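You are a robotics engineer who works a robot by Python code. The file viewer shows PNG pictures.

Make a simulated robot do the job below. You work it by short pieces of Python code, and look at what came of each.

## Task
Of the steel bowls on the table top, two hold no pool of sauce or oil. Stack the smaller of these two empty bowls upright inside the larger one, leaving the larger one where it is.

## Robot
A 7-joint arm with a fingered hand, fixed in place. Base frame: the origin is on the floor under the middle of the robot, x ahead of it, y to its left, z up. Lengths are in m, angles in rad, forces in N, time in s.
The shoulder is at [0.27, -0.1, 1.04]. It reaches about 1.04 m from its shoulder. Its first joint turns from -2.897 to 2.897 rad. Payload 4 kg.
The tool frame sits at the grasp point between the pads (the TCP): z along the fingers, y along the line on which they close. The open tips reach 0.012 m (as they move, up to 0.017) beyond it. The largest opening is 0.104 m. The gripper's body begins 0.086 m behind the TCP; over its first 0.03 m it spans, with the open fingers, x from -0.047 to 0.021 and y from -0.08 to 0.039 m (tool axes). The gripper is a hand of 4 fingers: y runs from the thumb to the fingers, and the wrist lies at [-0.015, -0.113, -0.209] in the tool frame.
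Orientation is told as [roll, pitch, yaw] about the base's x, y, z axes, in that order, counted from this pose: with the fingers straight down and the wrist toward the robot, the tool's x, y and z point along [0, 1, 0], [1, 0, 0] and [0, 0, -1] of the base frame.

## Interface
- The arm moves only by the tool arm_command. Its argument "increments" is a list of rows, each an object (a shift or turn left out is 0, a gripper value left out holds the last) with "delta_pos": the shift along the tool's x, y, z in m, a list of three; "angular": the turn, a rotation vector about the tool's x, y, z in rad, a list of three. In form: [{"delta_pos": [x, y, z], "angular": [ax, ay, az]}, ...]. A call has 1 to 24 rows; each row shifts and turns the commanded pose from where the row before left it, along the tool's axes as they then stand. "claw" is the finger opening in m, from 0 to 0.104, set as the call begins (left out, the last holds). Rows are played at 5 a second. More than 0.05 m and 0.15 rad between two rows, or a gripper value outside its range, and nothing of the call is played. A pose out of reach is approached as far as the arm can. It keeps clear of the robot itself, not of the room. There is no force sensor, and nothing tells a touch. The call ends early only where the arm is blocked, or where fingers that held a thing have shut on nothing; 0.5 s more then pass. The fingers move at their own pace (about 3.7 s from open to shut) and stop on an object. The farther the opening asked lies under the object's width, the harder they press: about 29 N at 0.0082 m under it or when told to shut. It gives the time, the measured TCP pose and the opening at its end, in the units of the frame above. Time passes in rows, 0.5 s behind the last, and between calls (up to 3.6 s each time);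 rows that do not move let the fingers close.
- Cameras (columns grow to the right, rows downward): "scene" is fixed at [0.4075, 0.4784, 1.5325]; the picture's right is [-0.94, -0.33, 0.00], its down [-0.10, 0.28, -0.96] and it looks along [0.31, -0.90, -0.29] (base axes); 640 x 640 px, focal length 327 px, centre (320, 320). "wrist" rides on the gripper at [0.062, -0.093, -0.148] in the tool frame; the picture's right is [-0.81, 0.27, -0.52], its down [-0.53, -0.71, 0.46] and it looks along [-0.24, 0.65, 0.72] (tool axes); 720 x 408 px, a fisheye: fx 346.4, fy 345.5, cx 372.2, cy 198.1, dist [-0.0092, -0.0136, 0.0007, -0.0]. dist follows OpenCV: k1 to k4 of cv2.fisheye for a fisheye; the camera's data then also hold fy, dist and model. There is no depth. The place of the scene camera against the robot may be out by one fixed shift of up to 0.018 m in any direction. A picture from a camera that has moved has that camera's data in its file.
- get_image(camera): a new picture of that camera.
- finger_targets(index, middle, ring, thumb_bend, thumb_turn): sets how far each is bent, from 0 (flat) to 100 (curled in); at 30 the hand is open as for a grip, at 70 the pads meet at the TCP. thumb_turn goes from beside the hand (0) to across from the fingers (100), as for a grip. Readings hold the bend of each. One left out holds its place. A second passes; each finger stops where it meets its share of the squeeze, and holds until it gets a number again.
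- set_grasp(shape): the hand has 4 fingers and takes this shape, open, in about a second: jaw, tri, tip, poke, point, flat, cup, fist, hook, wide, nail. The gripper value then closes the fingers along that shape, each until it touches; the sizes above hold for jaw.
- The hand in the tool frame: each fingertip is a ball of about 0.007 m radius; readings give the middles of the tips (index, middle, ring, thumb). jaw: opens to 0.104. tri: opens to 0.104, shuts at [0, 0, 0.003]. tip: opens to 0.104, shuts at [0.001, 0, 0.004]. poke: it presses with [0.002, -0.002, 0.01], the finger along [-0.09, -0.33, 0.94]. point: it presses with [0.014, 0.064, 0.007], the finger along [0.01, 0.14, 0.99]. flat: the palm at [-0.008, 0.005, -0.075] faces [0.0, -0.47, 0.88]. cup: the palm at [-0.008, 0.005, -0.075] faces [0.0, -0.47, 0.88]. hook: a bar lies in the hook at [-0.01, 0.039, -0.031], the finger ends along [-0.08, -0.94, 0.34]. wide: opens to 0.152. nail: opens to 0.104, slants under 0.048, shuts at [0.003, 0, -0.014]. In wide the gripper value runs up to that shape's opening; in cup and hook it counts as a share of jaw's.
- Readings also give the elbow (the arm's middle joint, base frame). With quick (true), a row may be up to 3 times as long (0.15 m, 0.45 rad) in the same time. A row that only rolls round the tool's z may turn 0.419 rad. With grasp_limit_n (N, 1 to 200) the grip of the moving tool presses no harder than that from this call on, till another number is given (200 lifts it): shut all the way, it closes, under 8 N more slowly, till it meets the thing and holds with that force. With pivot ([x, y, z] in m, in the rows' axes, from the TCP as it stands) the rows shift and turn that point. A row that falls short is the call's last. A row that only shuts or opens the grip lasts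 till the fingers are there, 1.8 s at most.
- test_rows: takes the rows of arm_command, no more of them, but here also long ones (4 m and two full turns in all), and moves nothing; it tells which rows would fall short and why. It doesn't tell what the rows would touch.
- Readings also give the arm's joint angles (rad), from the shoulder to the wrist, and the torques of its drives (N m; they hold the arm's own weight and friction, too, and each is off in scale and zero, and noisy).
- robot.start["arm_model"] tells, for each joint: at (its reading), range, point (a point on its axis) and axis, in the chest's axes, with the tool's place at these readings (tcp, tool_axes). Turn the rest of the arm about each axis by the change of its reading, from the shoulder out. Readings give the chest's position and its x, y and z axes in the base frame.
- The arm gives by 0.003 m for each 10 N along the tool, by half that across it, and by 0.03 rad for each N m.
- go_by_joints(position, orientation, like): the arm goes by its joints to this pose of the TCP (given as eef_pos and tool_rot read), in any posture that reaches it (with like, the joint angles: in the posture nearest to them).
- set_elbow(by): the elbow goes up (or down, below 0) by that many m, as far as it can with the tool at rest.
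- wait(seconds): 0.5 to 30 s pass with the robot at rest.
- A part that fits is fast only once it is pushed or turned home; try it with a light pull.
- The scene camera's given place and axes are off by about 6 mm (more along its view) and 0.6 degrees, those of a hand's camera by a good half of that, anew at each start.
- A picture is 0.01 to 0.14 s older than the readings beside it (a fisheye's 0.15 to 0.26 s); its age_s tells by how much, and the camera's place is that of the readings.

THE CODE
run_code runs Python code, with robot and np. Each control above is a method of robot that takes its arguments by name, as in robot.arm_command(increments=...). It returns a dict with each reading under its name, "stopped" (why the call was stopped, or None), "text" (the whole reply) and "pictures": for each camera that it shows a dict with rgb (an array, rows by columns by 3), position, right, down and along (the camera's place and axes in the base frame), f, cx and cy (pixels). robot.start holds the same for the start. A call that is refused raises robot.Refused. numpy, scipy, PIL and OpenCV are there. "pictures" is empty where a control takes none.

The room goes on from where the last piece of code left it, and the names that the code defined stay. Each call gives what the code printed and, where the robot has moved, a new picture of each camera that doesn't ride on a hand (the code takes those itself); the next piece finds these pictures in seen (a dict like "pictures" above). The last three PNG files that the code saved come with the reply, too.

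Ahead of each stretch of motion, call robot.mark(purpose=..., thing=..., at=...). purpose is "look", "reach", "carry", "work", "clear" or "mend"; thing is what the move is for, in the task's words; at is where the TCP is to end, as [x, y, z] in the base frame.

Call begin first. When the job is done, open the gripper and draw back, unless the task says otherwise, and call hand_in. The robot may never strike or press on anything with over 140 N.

Request:
begin()

```text
The code runs in /workdir/runs/start0.
clock: 0.0
eef_pos: [0.3671, -0.4482, 1.253]
tool_rot: [0.0, 0.001, 0.0]
grip_width: 0.1037
shape: jaw
bend: [30.0, 30.0, 30.0, 30.0, 97.0]
fingertips: [[0.0059, 0.0582, 0.0037], [-0.0107, 0.0587, 0.004], [-0.0286, 0.0594, -0.0003], [-0.0009, -0.0591, 0.0017]]
joint angles: [1.395, -0.136, -0.199, 1.813, 0.621, 1.494, -1.649]
joint torques: [0.5, -7.51, -0.11, -8.45, 0.74, 0.2, -0.02]
elbow: [0.2617, -0.0828, 1.4637]
chest position: [0.2712, -0.0022, 1.0392]
chest axes: [[1.0, -0.0002, -0.0012], [0.0002, 1.0, 0.0013], [0.0012, -0.0013, 1.0]]
at 0 s; pictures: scene
```

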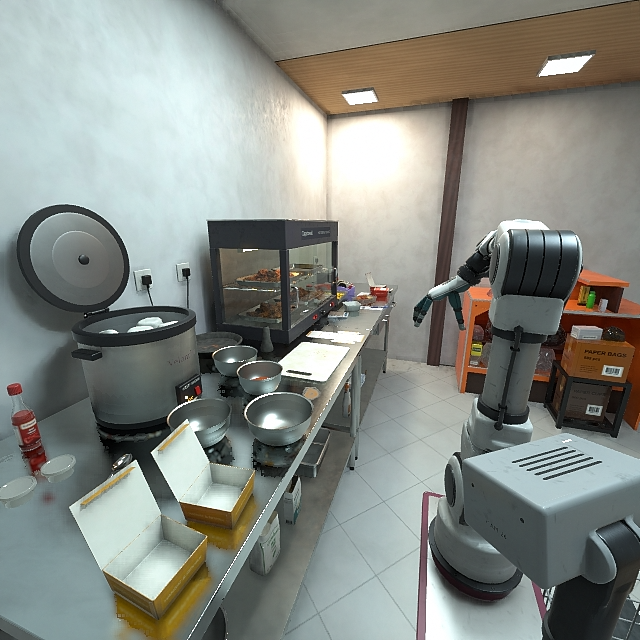

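```python
from PIL import Image
import cv2
print(robot.start.keys())
for k,v in robot.start.items():
    if k not in('pictures','text'): print(k,v)
p=robot.start['pictures']['scene']
print({k:v for k,v in p.items() if k!='rgb'})
im=Image.fromarray(p['rgb'])
im.crop((150,310,350,490)).resize((1200,1080),Image.LANCZOS).save('c.png')
w=robot.get_image(camera='wrist')
pw=w['pictures']['wrist'];print({k:v for k,v in pw.items() if k!='rgb'})
Image.fromarray(pw['rgb']).save('w.png')
```

```text
dict_keys(['stopped', 'text', 'clock', 'eef_pos', 'tool_rot', 'grip_width', 'shape', 'bend', 'fingertips', 'joint angles', 'joint torques', 'elbow', 'chest position', 'chest axes', 'pictures', 'arm_model'])
stopped None
clock 0.0
eef_pos [0.3671, -0.4482, 1.253]
tool_rot [0.0, 0.001, 0.0]
grip_width 0.1037
shape jaw
bend [30.0, 30.0, 30.0, 30.0, 97.0]
fingertips [[0.0059, 0.0582, 0.0037], [-0.0107, 0.0587, 0.004], [-0.0286, 0.0594, -0.0003], [-0.0009, -0.0591, 0.0017]]
joint angles [1.395, -0.136, -0.199, 1.813, 0.621, 1.494, -1.649]
joint torques [0.5, -7.51, -0.11, -8.45, 0.74, 0.2, -0.02]
elbow [0.2617, -0.0828, 1.4637]
chest position [0.2712, -0.0022, 1.0392]
chest axes [[1.0, -0.0002, -0.0012], [0.0002, 1.0, 0.0013], [0.0012, -0.0013, 1.0]]
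arm_model {'at': [1.39382, -0.13526, -0.19809, 1.8127, 0.62151, 1.49313, -1.64986], 'range': [[-2.86234, 2.86234], [-1.46608, 2.05949], [-2.56563, 2.56563], [0.03491, 2.56563], [-2.86234, 2.86234], [-2.00713, 2.00713], [-3.00197, 3.00197]], 'point': [[-0.0011, -0.0989, -0.1429], [-0.0013, -0.0987, 0.0011], [-0.0045, -0.0816, 0.1272], [-0.0128, -0.0815, 0.4265], [-0.016, -0.2054, 0.4534], [-0.0201, -0.4596, 0.4258], [0.0221, -0.4597, 0.37]], 'axis': [[0.0012, -0.0013, -1.0], [0.9844, 0.1761, 0.001], [-0.025, 0.134, 0.9907], [0.9994, -0.0193, 0.0278], [-0.0162, -0.994, -0.1078], [0.7952, -0.0782, 0.6012], [0.603, -0.0013, -0.7977]], 'slides': [False, False, False, False, False, False, False], 'tcp': [0.0937, -0.4449, 0.2167], 'tool_axes': [[0.0002, 1.0, -0.0016], [1.0, -0.0002, 0.0015], [0.0015, -0.0016, -1.0]]}
{'position': array([0.4075, 0.4784, 1.5325]), 'right': array([-0.9446, -0.3281,  0.    ]), 'down': array([-0.0955,  0.275 , -0.9567]), 'along': array([ 0.3139, -0.9037, -0.2911]), 'f': 326.7, 'cx': 320.0, 'cy': 320.0, 'age_s': 0.114}
{'position': array([ 0.2738, -0.3866,  1.4016]), 'right': array([ 0.276 , -0.8116,  0.5148]), 'down': array([-0.7148, -0.5315, -0.4545]), 'along': array([ 0.6425, -0.2426, -0.7269]), 'f': 346.4, 'cx': 372.2, 'cy': 198.1, 'fy': 345.5, 'dist': array([-0.0092, -0.0136,  0.0007, -0.    ]), 'model': 'fisheye', 'age_s': 0.198}
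at 0 s; pictures: c.png, w.png
```

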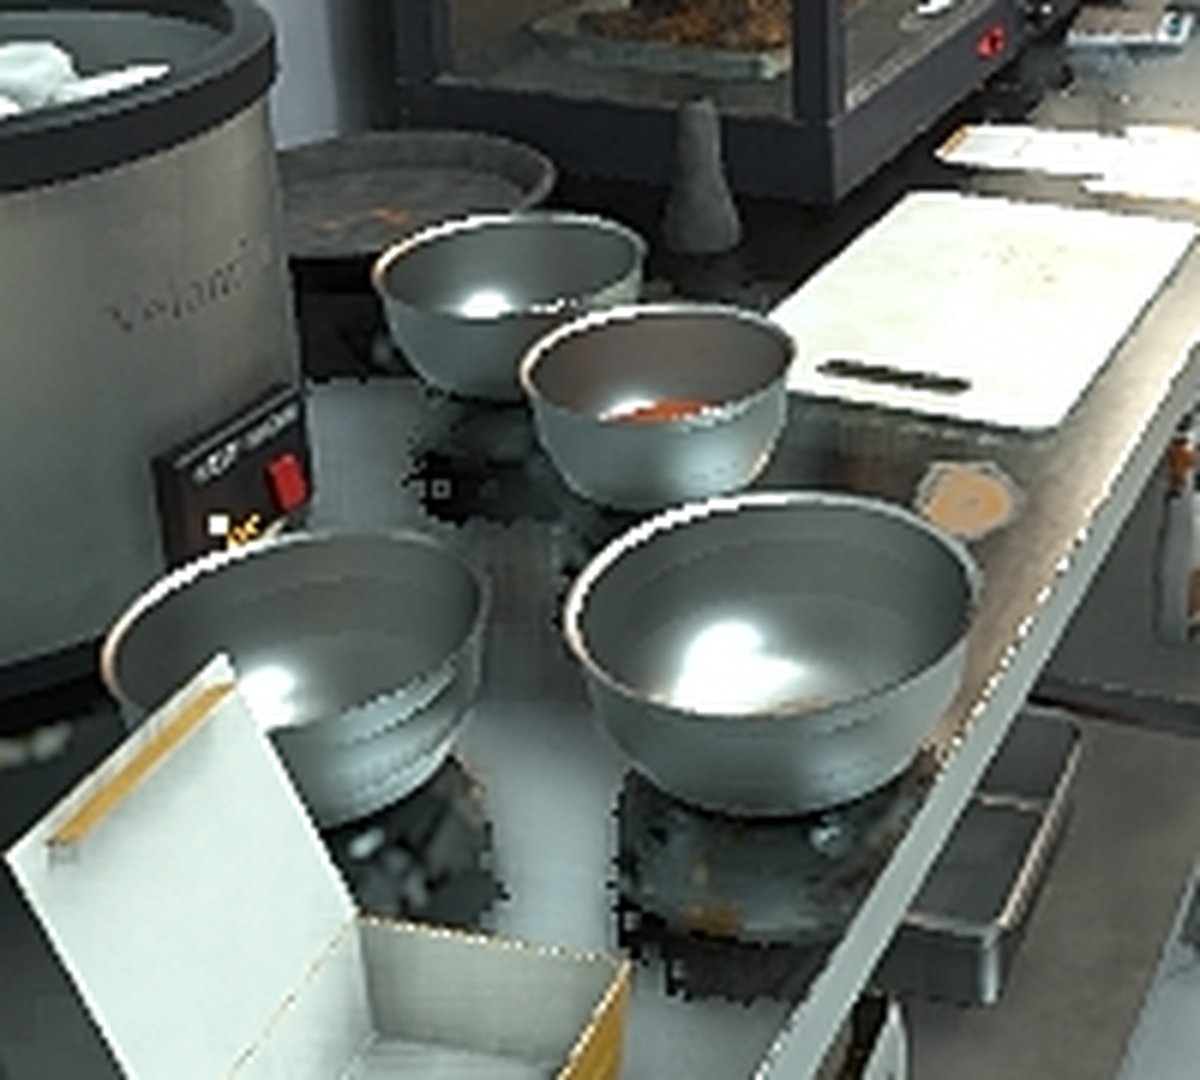

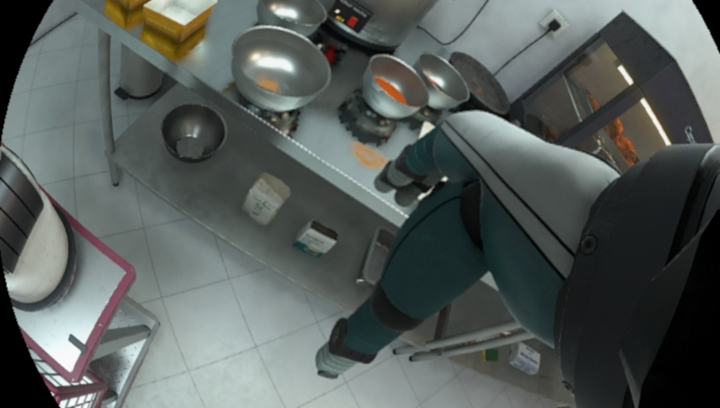

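```python
Image.fromarray(pw['rgb']).crop((210,0,520,180)).resize((1550,900),Image.LANCZOS).save('w.png')
im.resize((1280,1280),Image.LANCZOS).save('c.png')
```

```text
at 0 s; pictures: w.png, c.png
```

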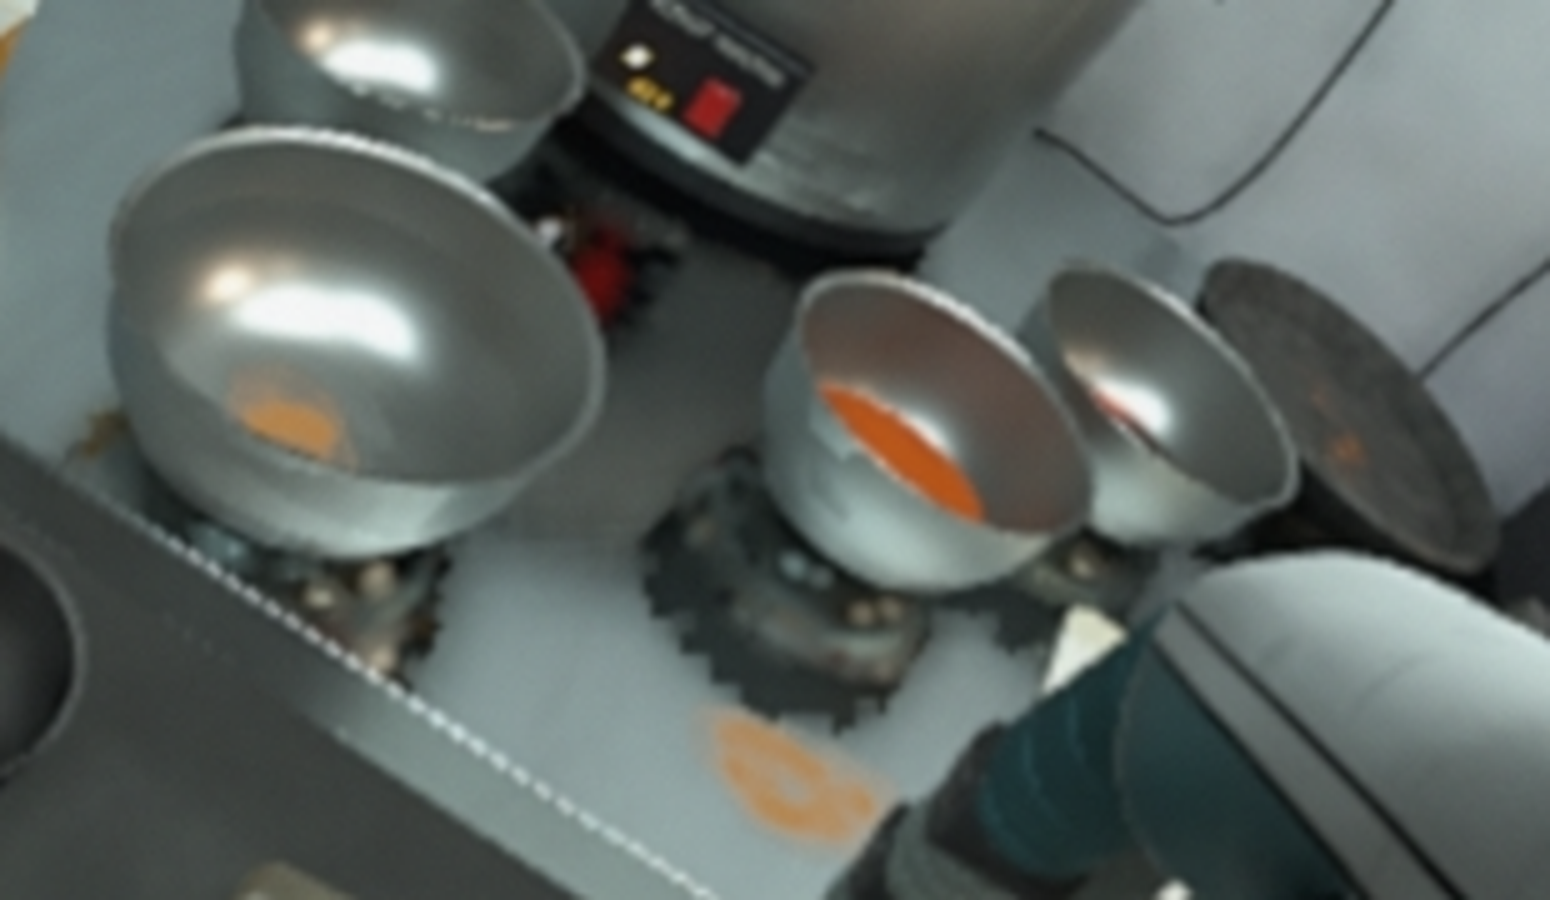

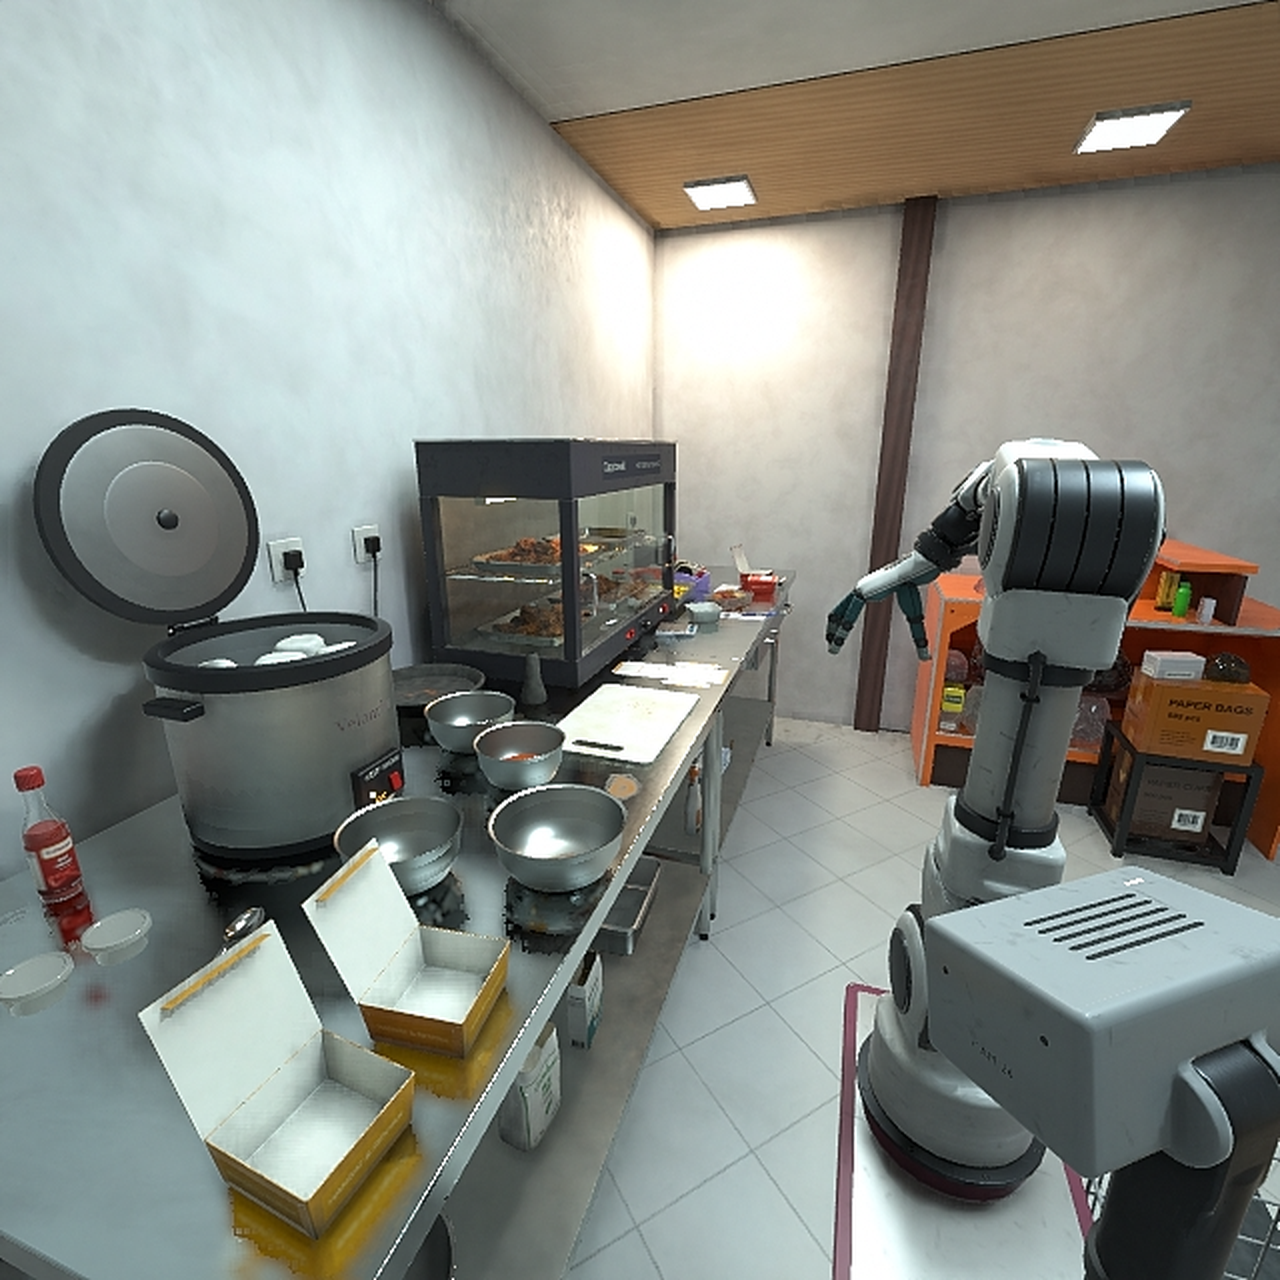

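```python
from scipy.optimize import least_squares
from scipy.spatial.transform import Rotation as Rot
def ray(c,uv):
    uv=np.atleast_2d(np.array(uv,float))
    if c.get('model')=='fisheye':
        K=np.array([[c['f'],0,c['cx']],[0,c['fy'],c['cy']],[0,0,1]])
        n=cv2.fisheye.undistortPoints(uv.reshape(-1,1,2),K,np.array(c['dist'],float)).reshape(-1,2)
    else:
        n=(uv-[c['cx'],c['cy']])/c['f']
    d=n[:,:1]*c['right']+n[:,1:]*c['down']+c['along']
    return d/np.linalg.norm(d,axis=1,keepdims=True)
def proj(c,P):
    P=np.atleast_2d(P)-c['position']
    X=np.stack([P@c['right'],P@c['down'],P@c['along']],1)
    if c.get('model')=='fisheye':
        r=np.hypot(X[:,0],X[:,1]);th=np.arctan2(r,X[:,2]);k=c['dist']
        td=th*(1+k[0]*th**2+k[1]*th**4+k[2]*th**6+k[3]*th**8)
        return np.stack([c['f']*td*X[:,0]/r+c['cx'],c['fy']*td*X[:,1]/r+c['cy']],1)
    return X[:,:2]/X[:,2:]*c['f']+[c['cx'],c['cy']]
def onz(c,uv,z):
    d=ray(c,uv);return c['position']+d*((z-c['position'][2])/d[:,2:])
S0=p;W0=pw
sc=lambda L:np.array(L)/6+[150,310]-0.5
wc=lambda L:np.array(L)/5+[210,0]-0.5
obs={'A':[(S0,sc([(568,620),(600,563),(680,515),(790,496),(900,515),(965,555),(981,600),(940,660),(860,700),(760,715),(660,705),(590,665)])),
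 (W0,wc([(112,245),(150,172),(270,132),(400,152),(520,225),(590,320),(598,390),(545,455),(430,485),(300,455),(180,380),(125,300)]))],
'B':[(S0,sc([(105,660),(150,600),(250,552),(370,533),(455,550),(487,595),(455,655),(380,700),(290,728)])),
 (W0,wc([(258,15),(300,60),(370,97),(450,122),(520,122),(570,100),(582,60),(550,10)]))],
'C':[(S0,sc([(523,372),(560,330),(660,307),(750,315),(795,350),(760,395),(660,422),(570,415)])),
 (W0,wc([(800,310),(850,275),(940,295),(1030,365),(1085,450),(1080,515),(1030,535),(940,505),(860,440),(810,370)]))],
'D':[(S0,sc([(376,272),(420,235),(520,216),(600,221),(645,252),(610,290),(500,316),(410,305)])),
 (W0,wc([(1048,290),(1080,264),(1160,290),(1240,360),(1295,450),(1280,500),(1230,505),(1150,455),(1075,365)]))]}
def circ(c,r,n=360):
    t=np.linspace(0,2*np.pi,n,endpoint=False)
    return np.stack([c[0]+r*np.cos(t),c[1]+r*np.sin(t),np.full(n,c[2])],1)
def resid(x,ob):
    out=[]
    for c,uv in ob:
        P=onz(c,uv,x[2]);d=P[:,:2]-x[:2];n=np.linalg.norm(d,axis=1)
        Q=proj(c,circ(x[:3],x[3],1440))
        dist=np.linalg.norm(uv[:,None]-Q[None],axis=2).min(1)
        out+=list(dist*np.sign(n-x[3]))
    return np.array(out)
fit={}
for k,ob in obs.items():
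    P=onz(*ob[0],0.95);x0=np.r_[P.mean(0),0.09]
    r=least_squares(resid,x0,args=(ob,),diff_step=1e-3);fit[k]=r.x
    print(k,r.x.round(4),np.abs(r.fun).mean().round(2))
```

```text
A [ 0.7846 -0.2587  1.0147  0.0964] 0.78
B [ 0.989  -0.1682  1.0118  0.0846] 0.65
C [ 0.97   -0.4759  1.0102  0.0811] 0.55
D [ 1.1486 -0.5878  1.0066  0.0902] 0.5
at 0 s; pictures: none, as the robot has not moved
```

```python
def tri(*cu):
    A=np.zeros((3,3));b=np.zeros(3)
    for c,uv in cu:
        d=ray(c,uv)[0];M=np.eye(3)-np.outer(d,d);A+=M;b+=M@c['position']
    P=np.linalg.solve(A,b)
    return P,[np.linalg.norm(proj(c,P)[0]-np.ravel(uv)).round(2) for c,uv in cu]
print('stain',tri((S0,sc([(968,502)])),(W0,wc([(795,785)]))))
R0=np.array([[0,1,0],[1,0,0],[0,0,-1.]]).T
def Rof(rpy): return Rot.from_euler('xyz',rpy).as_matrix()@R0
def rpyof(R): return Rot.from_matrix(R@R0.T).as_euler('xyz')
Rs=Rof(robot.start['tool_rot']);ps=np.array(robot.start['eef_pos'])
camT={k:Rs.T@W0[k] for k in('right','down','along')};camT['position']=Rs.T@(W0['position']-ps)
print(camT)
def camat(p,R):
    c={k:v for k,v in W0.items() if k!='rgb'}
    for k in('right','down','along'):c[k]=R@camT[k]
    c['position']=p+R@camT['position'];return c
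for t in robot.start['fingertips']:
    P=ps+Rs@np.array(t);print(proj(S0,P),proj(W0,P))
zt=0.92
print('box base',onz(S0,[(232,529),(254,492),(186,519)],zt))
print('cooker base',onz(S0,[(97,424),(135,432),(170,424),(200,403)],zt))
ims=[]
for P,rpy in [((0.80,-0.25,1.25),(0,0,0)),((0.85,-0.22,1.22),(0,0,-0.3)),((0.88,-0.2,1.22),(0,0,0)),((0.85,-0.22,1.22),(0,0.25,-0.2))]:
    c=camat(np.array(P),Rof(rpy));I=W0['rgb'].copy()
    for k,x in fit.items():
        q=proj(c,circ(x[:3],x[3])).astype(np.int32);cv2.polylines(I,[q],True,(255,255,0),1);cv2.putText(I,k,tuple(int(a) for a in q.mean(0)),0,0.7,(255,255,0),2)
    ims.append(I)
Image.fromarray(np.vstack([np.hstack(ims[:2]),np.hstack(ims[2:])])).save('w.png')
im.crop((400,260,490,340)).resize((1080,960),Image.LANCZOS).save('c.png')
```

```text
stain (array([ 0.78223748, -0.50554573,  0.93224915]), [np.float64(1.06), np.float64(1.85)])
{'right': array([-0.8116    ,  0.27548506, -0.51507574]), 'down': array([-0.5315    , -0.71434514,  0.45521457]), 'along': array([-0.2426    ,  0.64322658,  0.72625714]), 'position': array([ 0.0616    , -0.09344855, -0.14850663])}
[[421.29359252 325.71713869]] [[385.60490546 183.40134947]]
[[421.38003714 324.1131875 ]] [[405.8489644  196.82719144]]
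[[421.55455931 320.91875544]] [[430.86041311 207.43772223]]
[[466.40750084 328.60407387]] [[335.02131115 364.4234073 ]]
box base [[ 0.75151083  0.04476308  0.92      ]
 [ 0.75772309 -0.05538209  0.92      ]
 [ 0.85831197  0.05671197  0.92      ]]
cooker base [[ 1.36202498 -0.13055378  0.92      ]
 [ 1.21488699 -0.13860479  0.92      ]
 [ 1.14498692 -0.20594039  0.92      ]
 [ 1.1374685  -0.33954366  0.92      ]]
at 0 s; pictures: w.png, c.png
```

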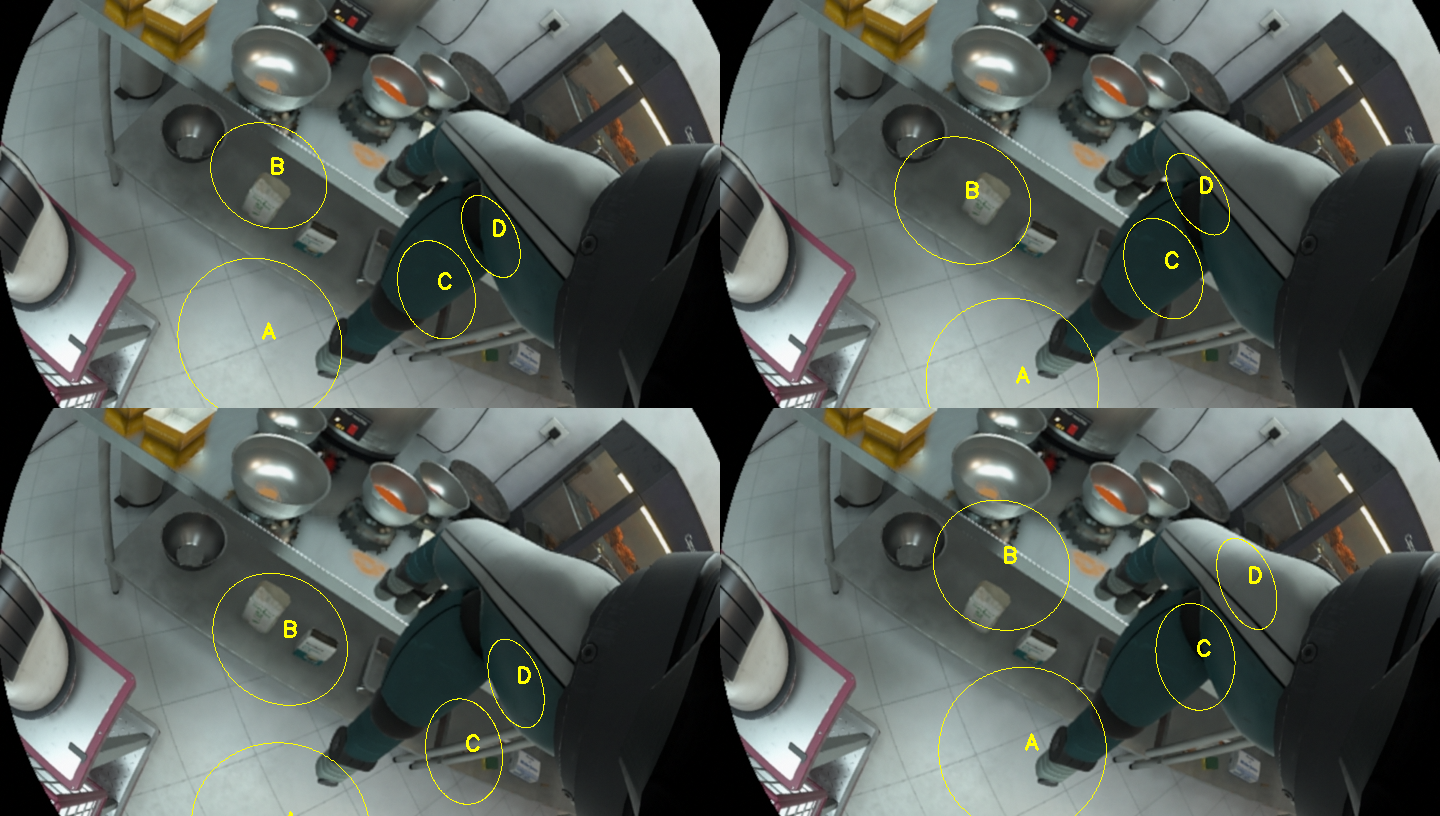

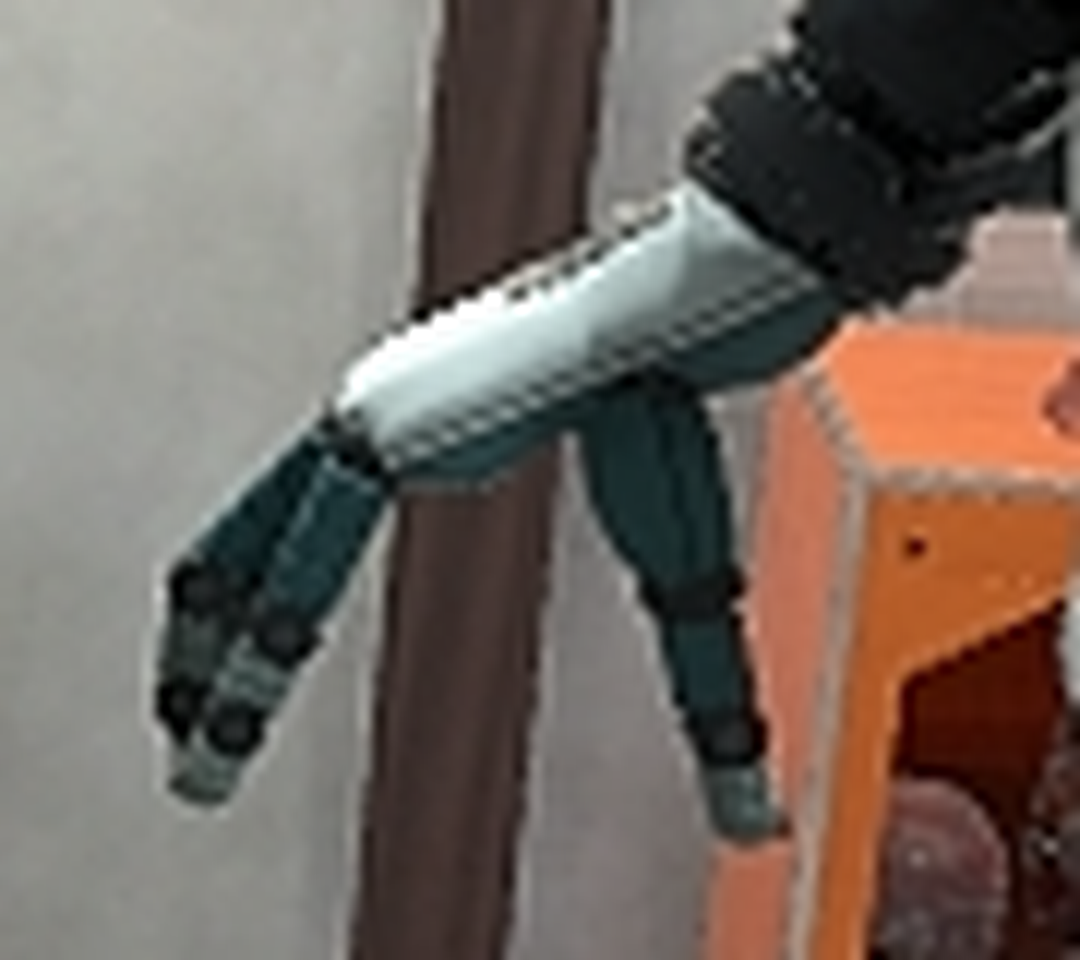

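```python
def rows_between(p0,Ra,poses):
    rows=[];p=np.array(p0,float);R=Ra
    for q,Q in poses:
        rows.append({'delta_pos':[float(a) for a in R.T@(q-p)],'angular':[float(a) for a in Rot.from_matrix(R.T@Q).as_rotvec()]});p=q;R=Q
    return rows
def line(p0,Ra,p1,Rb,n,ease=True):
    rv=Rot.from_matrix(Ra.T@Rb).as_rotvec();out=[]
    for i in range(1,n+1):
        s=i/n
        if ease: s=0.5*s+0.5*(3*s*s-2*s**3)
        out.append((np.array(p0)+(np.array(p1)-p0)*s,Ra@Rot.from_rotvec(rv*s).as_matrix()))
    return out
ims=[]
for P,rpy in [((0.66,-0.33,1.28),(0,0,-0.3)),((0.70,-0.33,1.28),(0,0,-0.45)),((0.72,-0.36,1.28),(0,-0.2,-0.35)),((0.72,-0.40,1.28),(0,0,-0.35))]:
    c=camat(np.array(P),Rof(rpy));I=W0['rgb'].copy()
    for k,x in fit.items():
        q=proj(c,circ(x[:3],x[3])).astype(np.int32);cv2.polylines(I,[q],True,(255,255,0),1);cv2.putText(I,k,tuple(int(a) for a in q.mean(0)),0,0.7,(255,255,0),2)
        q=proj(c,circ([x[0],x[1],0.935],0.035)).astype(np.int32);cv2.polylines(I,[q],True,(255,0,0),1)
    ims.append(I)
Image.fromarray(np.vstack([np.hstack(ims[:2]),np.hstack(ims[2:])])).save('w.png')
Rg=Rof((0,0,-0.3))
r=robot.test_rows(increments=rows_between(ps,Rs,[(np.array((0.7,-0.33,1.28)),Rg),(np.array((0.905,-0.15,1.1)),Rg),(np.array((0.905,-0.15,0.99)),Rg),(np.array((0.905,-0.15,1.12)),Rg),(np.array((0.70,-0.24,1.12)),Rg),(np.array((0.70,-0.24,1.0)),Rg)]))
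print(r['text'])
```

```text
every row is in reach
fingertips at the last pose, as now bent (base frame): [[0.756, -0.25, 0.999], [0.752, -0.267, 0.998], [0.747, -0.283, 1.002], [0.642, -0.221, 1.0]]
at 0 s; pictures: scene, w.png
```

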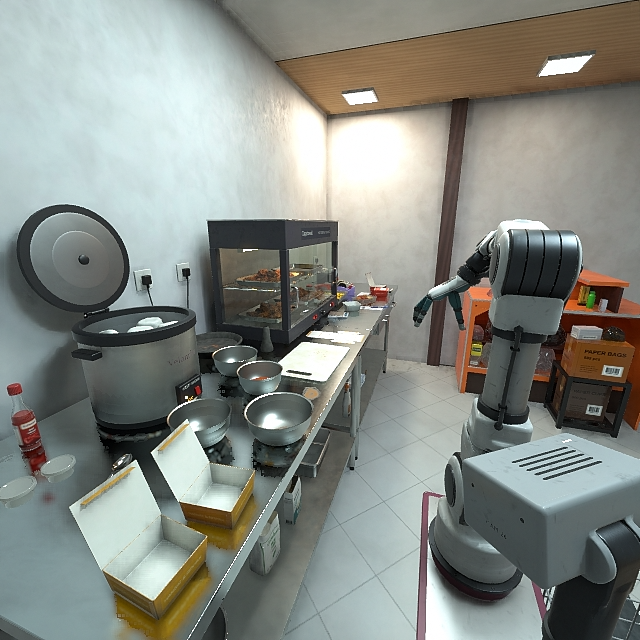

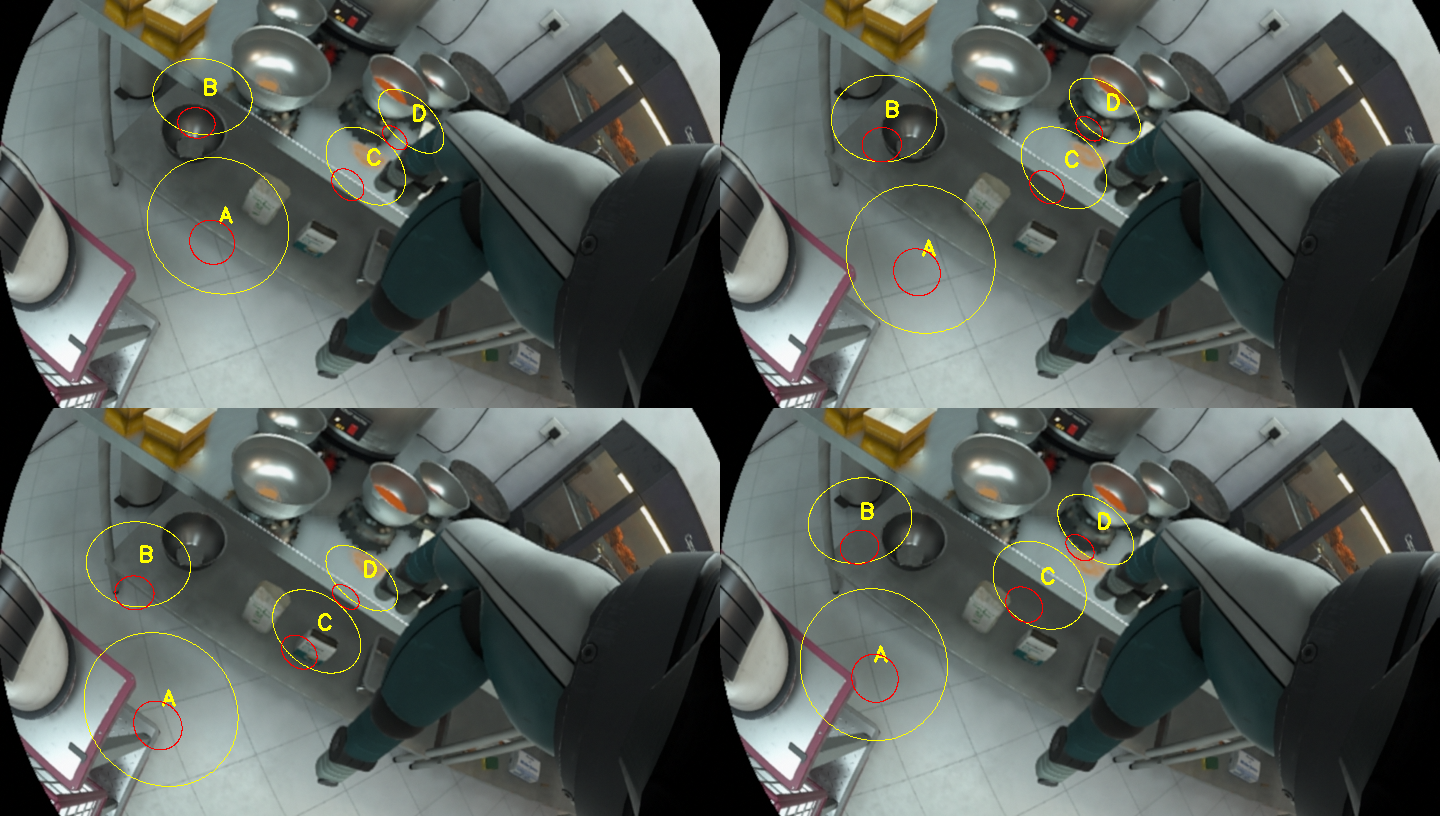

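```python
cur=dict(p=ps.copy(),R=Rs.copy())
def play(poses,**kw):
    rows=rows_between(cur['p'],cur['R'],poses)
    r=robot.arm_command(increments=rows,**kw)
    cur['p'],cur['R']=poses[-1]
    print(r['text']);return r
P1=np.array((0.69,-0.32,1.26));Rg=Rof((0,0,-0.4))
robot.mark(purpose='reach',thing='smaller empty steel bowl',at=P1.tolist())
r=play(line(cur['p'],cur['R'],P1,Rg,10),claw=0.05)
W1=robot.get_image(camera='wrist')['pictures']['wrist'];S1=robot.get_image(camera='scene')['pictures']['scene'];r1=r
Image.fromarray(W1['rgb']).crop((80,30,520,380)).resize((1320,1050),Image.LANCZOS).save('w.png')
```

```text
clock: 3.1
eef_pos: [0.6883, -0.3196, 1.2612]
tool_rot: [0.004, -0.002, -0.402]
grip_width: 0.0496
shape: jaw
bend: [51.0, 51.0, 51.0, 50.0, 100.0]
fingertips: [[0.006, 0.0315, 0.004], [-0.0108, 0.032, 0.0028], [-0.0264, 0.0329, 0.0001], [-0.0009, -0.0309, 0.003]]
joint angles: [1.274, -0.18, 0.607, 1.799, 0.326, 0.874, -0.37]
joint torques: [0.48, -4.92, -1.8, -9.22, 0.28, -0.68, -0.08]
elbow: [0.277, -0.0536, 1.466]
joints allow a turn about the tool's z of: [2.443, -2.269]
chest position: [0.2714, -0.0017, 1.0391]
chest axes: [[1.0, 0.0, -0.0014], [0.0, 1.0, 0.0009], [0.0014, -0.0009, 1.0]]
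at 3 s; pictures: scene, w.png
```

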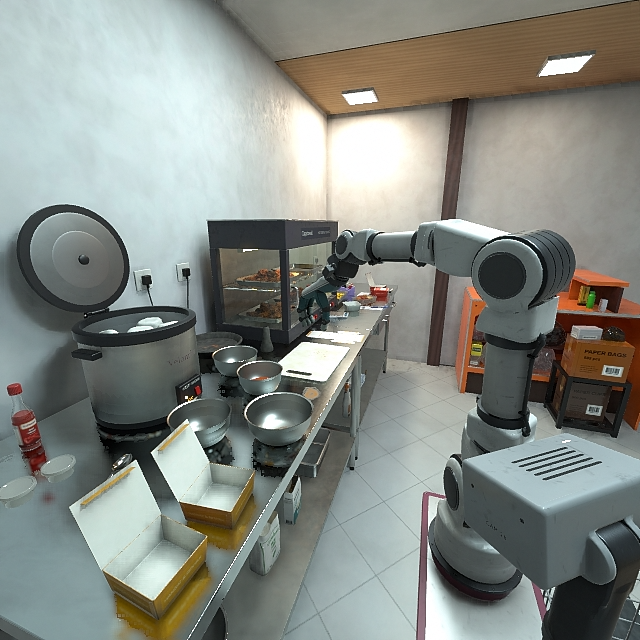

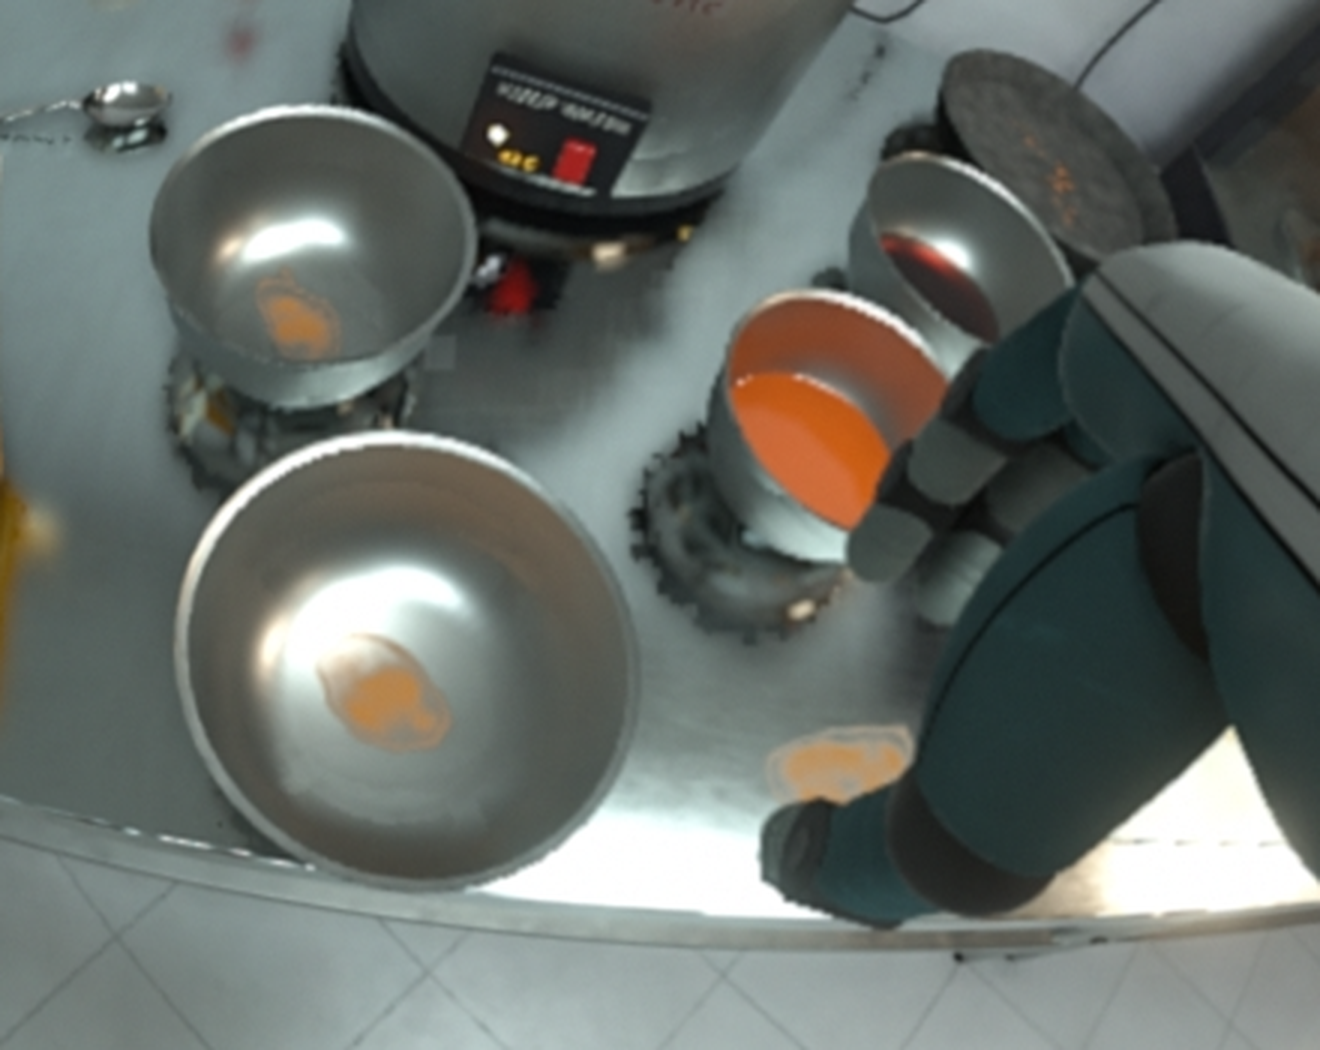

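```python
w1=lambda L:np.array(L)/3+[80,30]-0.5
obs['A'].append((W1,w1([(183,640),(200,565),(250,493),(320,452),(400,438),(480,455),(550,505),(610,590),(634,680),(615,770),(550,848),(480,880),(410,886),(330,868),(260,815),(200,725)])))
obs['B'].append((W1,w1([(153,235),(170,175),(230,125),(310,108),(390,128),(450,180),(473,240),(455,300),(400,348),(320,365),(240,350),(180,303)])))
obs['C'].append((W1,w1([(726,370),(745,320),(810,293),(880,313),(935,365),(745,440),(790,495)])))
obs['D'].append((W1,w1([(870,200),(885,165),(925,157),(990,183),(1045,240),(1068,280),(890,260),(940,315)])))
for k,ob in obs.items():
    for name,o in (('wrist only',ob[1:]),('all',ob)):
        r=least_squares(resid,fit[k],args=(o,),diff_step=1e-3)
        print(k,name,r.x.round(4),np.abs(r.fun).mean().round(2))
print('stain',tri((W1,w1([(843,765)])),(W0,wc([(795,780)]))), tri((W1,w1([(843,765)])),(S0,sc([(968,502)]))))
print('red sw',tri((W1,w1([(575,163)])),(W0,wc([(713,108)]))), tri((W1,w1([(575,163)])),(S0,sc([(287,482)]))))
print('lamp',tri((W1,w1([(497,133)])),(W0,wc([(637,56)]))), tri((W1,w1([(497,133)])),(S0,sc([(219,525)]))))
print('A smear',tri((W1,w1([(382,700)])),(W0,wc([(290,428)]))))
Image.fromarray(W1['rgb']).resize((1440,816),Image.LANCZOS).save('w.png')
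Image.fromarray(S1['rgb']).crop((280,220,400,340)).resize((1080,1080),Image.LANCZOS).save('c.png')
for t in r1['fingertips']:
    P=np.array(r1['eef_pos'])+Rof(r1['tool_rot'])@np.array(t);print((proj(S1,P)+.5-[280,220])*9,(proj(W1,P)+.5-[80,30])*3)
print(W1['position'])
```

```text
A wrist only [ 0.7803 -0.2602  1.0162  0.0951] 0.59
A all [ 0.7812 -0.2601  1.0157  0.0954] 0.91
B wrist only [ 0.9859 -0.1698  1.0123  0.0847] 0.49
B all [ 0.9871 -0.1696  1.012   0.0847] 0.65
C wrist only [ 0.9621 -0.4759  1.0139  0.0793] 0.46
C all [ 0.9661 -0.4766  1.0115  0.0795] 0.67
D wrist only [ 1.139  -0.5866  1.0104  0.0883] 0.48
D all [ 1.1453 -0.5884  1.0075  0.0886] 0.59
stain (array([ 0.78521752, -0.50530484,  0.92762707]), [np.float64(0.64), np.float64(0.51)]) (array([ 0.7821028 , -0.4998287 ,  0.93896771]), [np.float64(0.07), np.float64(0.02)])
red sw (array([ 1.09620634, -0.29977491,  1.00055981]), [np.float64(0.72), np.float64(0.48)]) (array([ 1.10674364, -0.30195172,  0.99519543]), [np.float64(1.17), np.float64(0.65)])
lamp (array([ 1.10575261, -0.24968095,  0.99717251]), [np.float64(0.69), np.float64(0.45)]) (array([ 1.10921399, -0.25065245,  0.99685057]), [np.float64(0.74), np.float64(0.43)])
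A smear (array([ 0.78204369, -0.25522825,  0.93743626]), [np.float64(0.04), np.float64(0.01)])
[[264.45990497 944.01720681]] [[881.06656768 565.98492507]]
[[300.74832625 928.09615959]] [[952.02213342 604.44250434]]
[[332.60385993 908.59901271]] [[1019.98191299  633.83845836]]
[[432.32215287 979.08236808]] [[815.33718573 861.77579239]]
[ 0.6271 -0.2258  1.4115]
at 3 s; pictures: w.png, c.png
```

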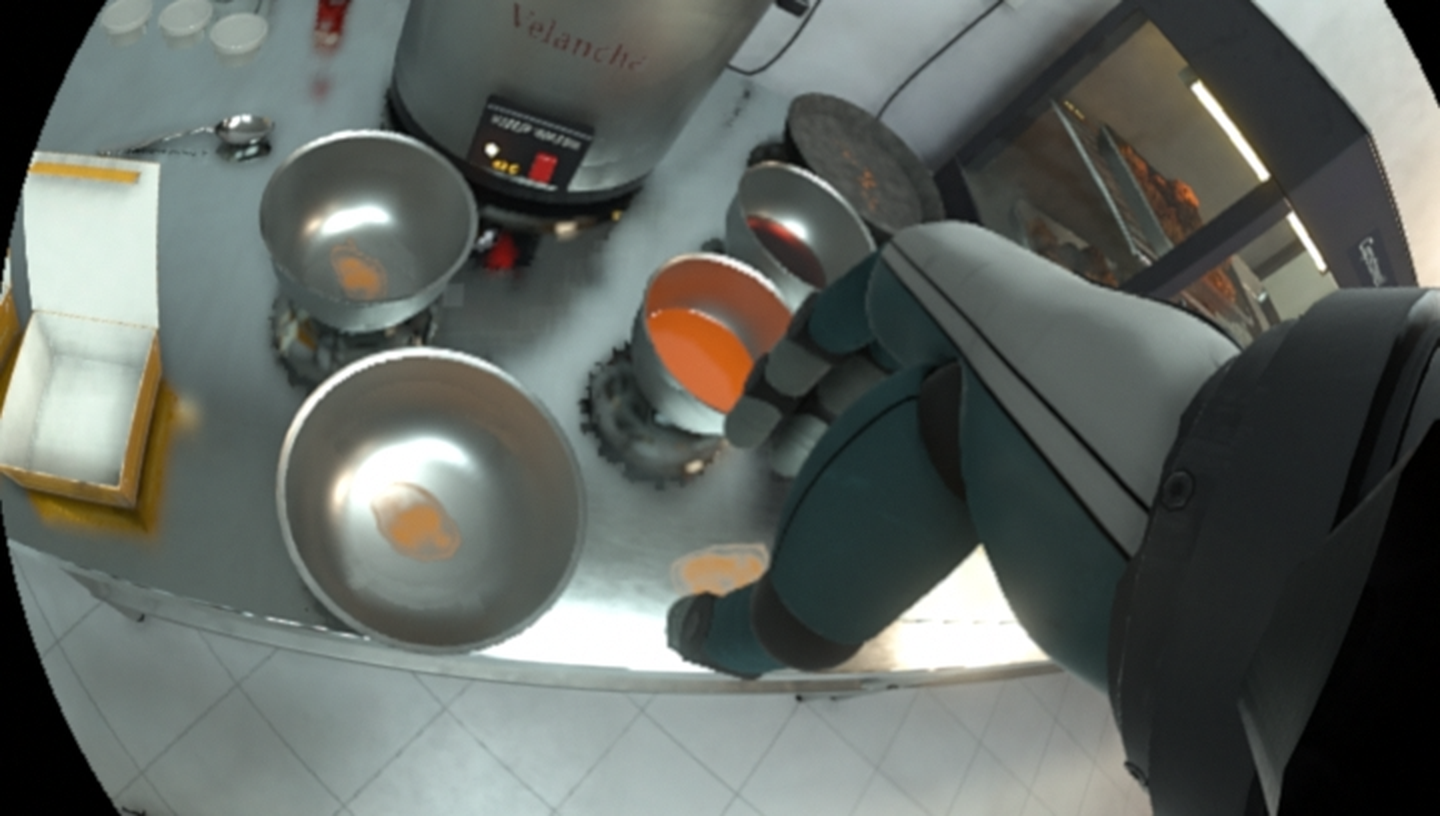

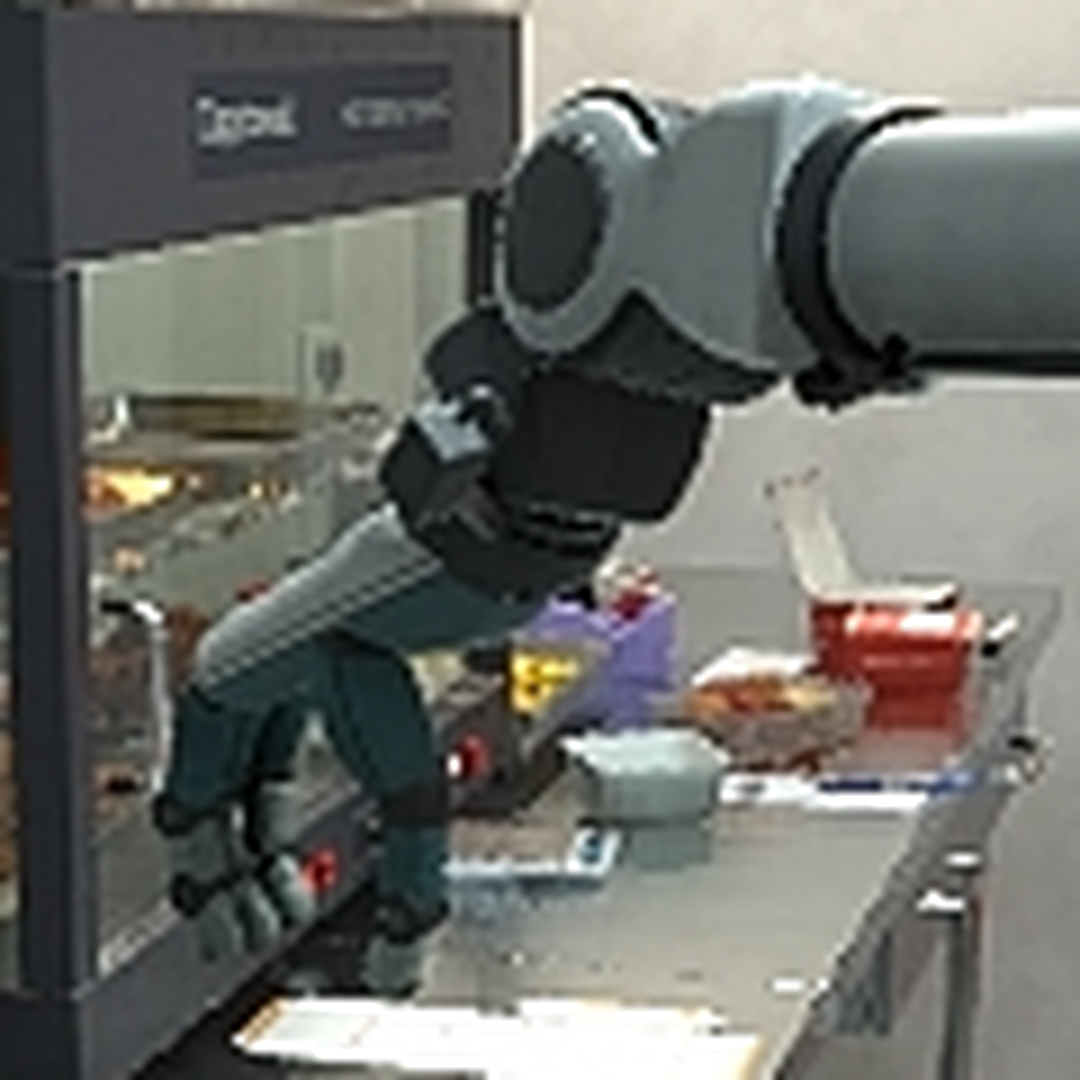

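```python
A=np.array([0.7805,-0.2602,1.016,0.0952]);B=np.array([0.9862,-0.1697,1.012,0.0847]);zt=0.932
def overlay(c,box,s,curves,pts=()):
    I=np.array(Image.fromarray(c['rgb']).crop(box).resize(((box[2]-box[0])*s,(box[3]-box[1])*s),Image.LANCZOS))
    for P,col in curves:
        q=((proj(c,P)+.5-box[:2])*s).astype(np.int32);cv2.polylines(I,[q],True,col,1,cv2.LINE_AA)
    for P,col in pts:
        q=((proj(c,P)[0]+.5-box[:2])*s).astype(int);cv2.circle(I,tuple(int(a) for a in q),4,col,-1)
    return I
def rings(x):
    out=[]
    for a in np.radians([0,15,30,45,60,75,90]):
        r=x[3]*0.5+(x[3]*0.5-0.002)*np.cos(a);z=x[2]-(x[2]-zt)*np.sin(a)
        out.append((circ([x[0],x[1],z],r),(255,255,0)))
    return out
fs={}
for k in 'ABC':
    z={'A':1.016,'B':1.012,'C':1.012}[k]
    r=least_squares(lambda y:resid(np.r_[y[:2],z,y[2]],obs[k][:1]),fit[k][[0,1,3]],diff_step=1e-3);fs[k]=np.r_[r.x[:2],z,r.x[2]];print(k,fs[k])
Image.fromarray(overlay(S0,(155,350,325,460),8,rings(fs['A'])+rings(fs['B'])+rings(fs['C']))).save('c.png')
Image.fromarray(overlay(W0,(220,0,440,130),6,rings(A)+rings(np.array([0.9621,-0.4759,1.0139,0.0793])))).save('w.png')
print('lid corner',tri((W1,np.array([(160,163)])/2-.5),(S0,sc([(224,655)]))))
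```

```text
A [ 0.78856856 -0.26002606  1.016       0.09599944]
B [ 0.99203878 -0.17087174  1.012       0.08353708]
C [ 0.97337163 -0.47765533  1.012       0.08152786]
lid corner (array([ 0.90769939, -0.03530538,  1.098031  ]), [np.float64(0.95), np.float64(0.51)])
at 3 s; pictures: c.png, w.png
```

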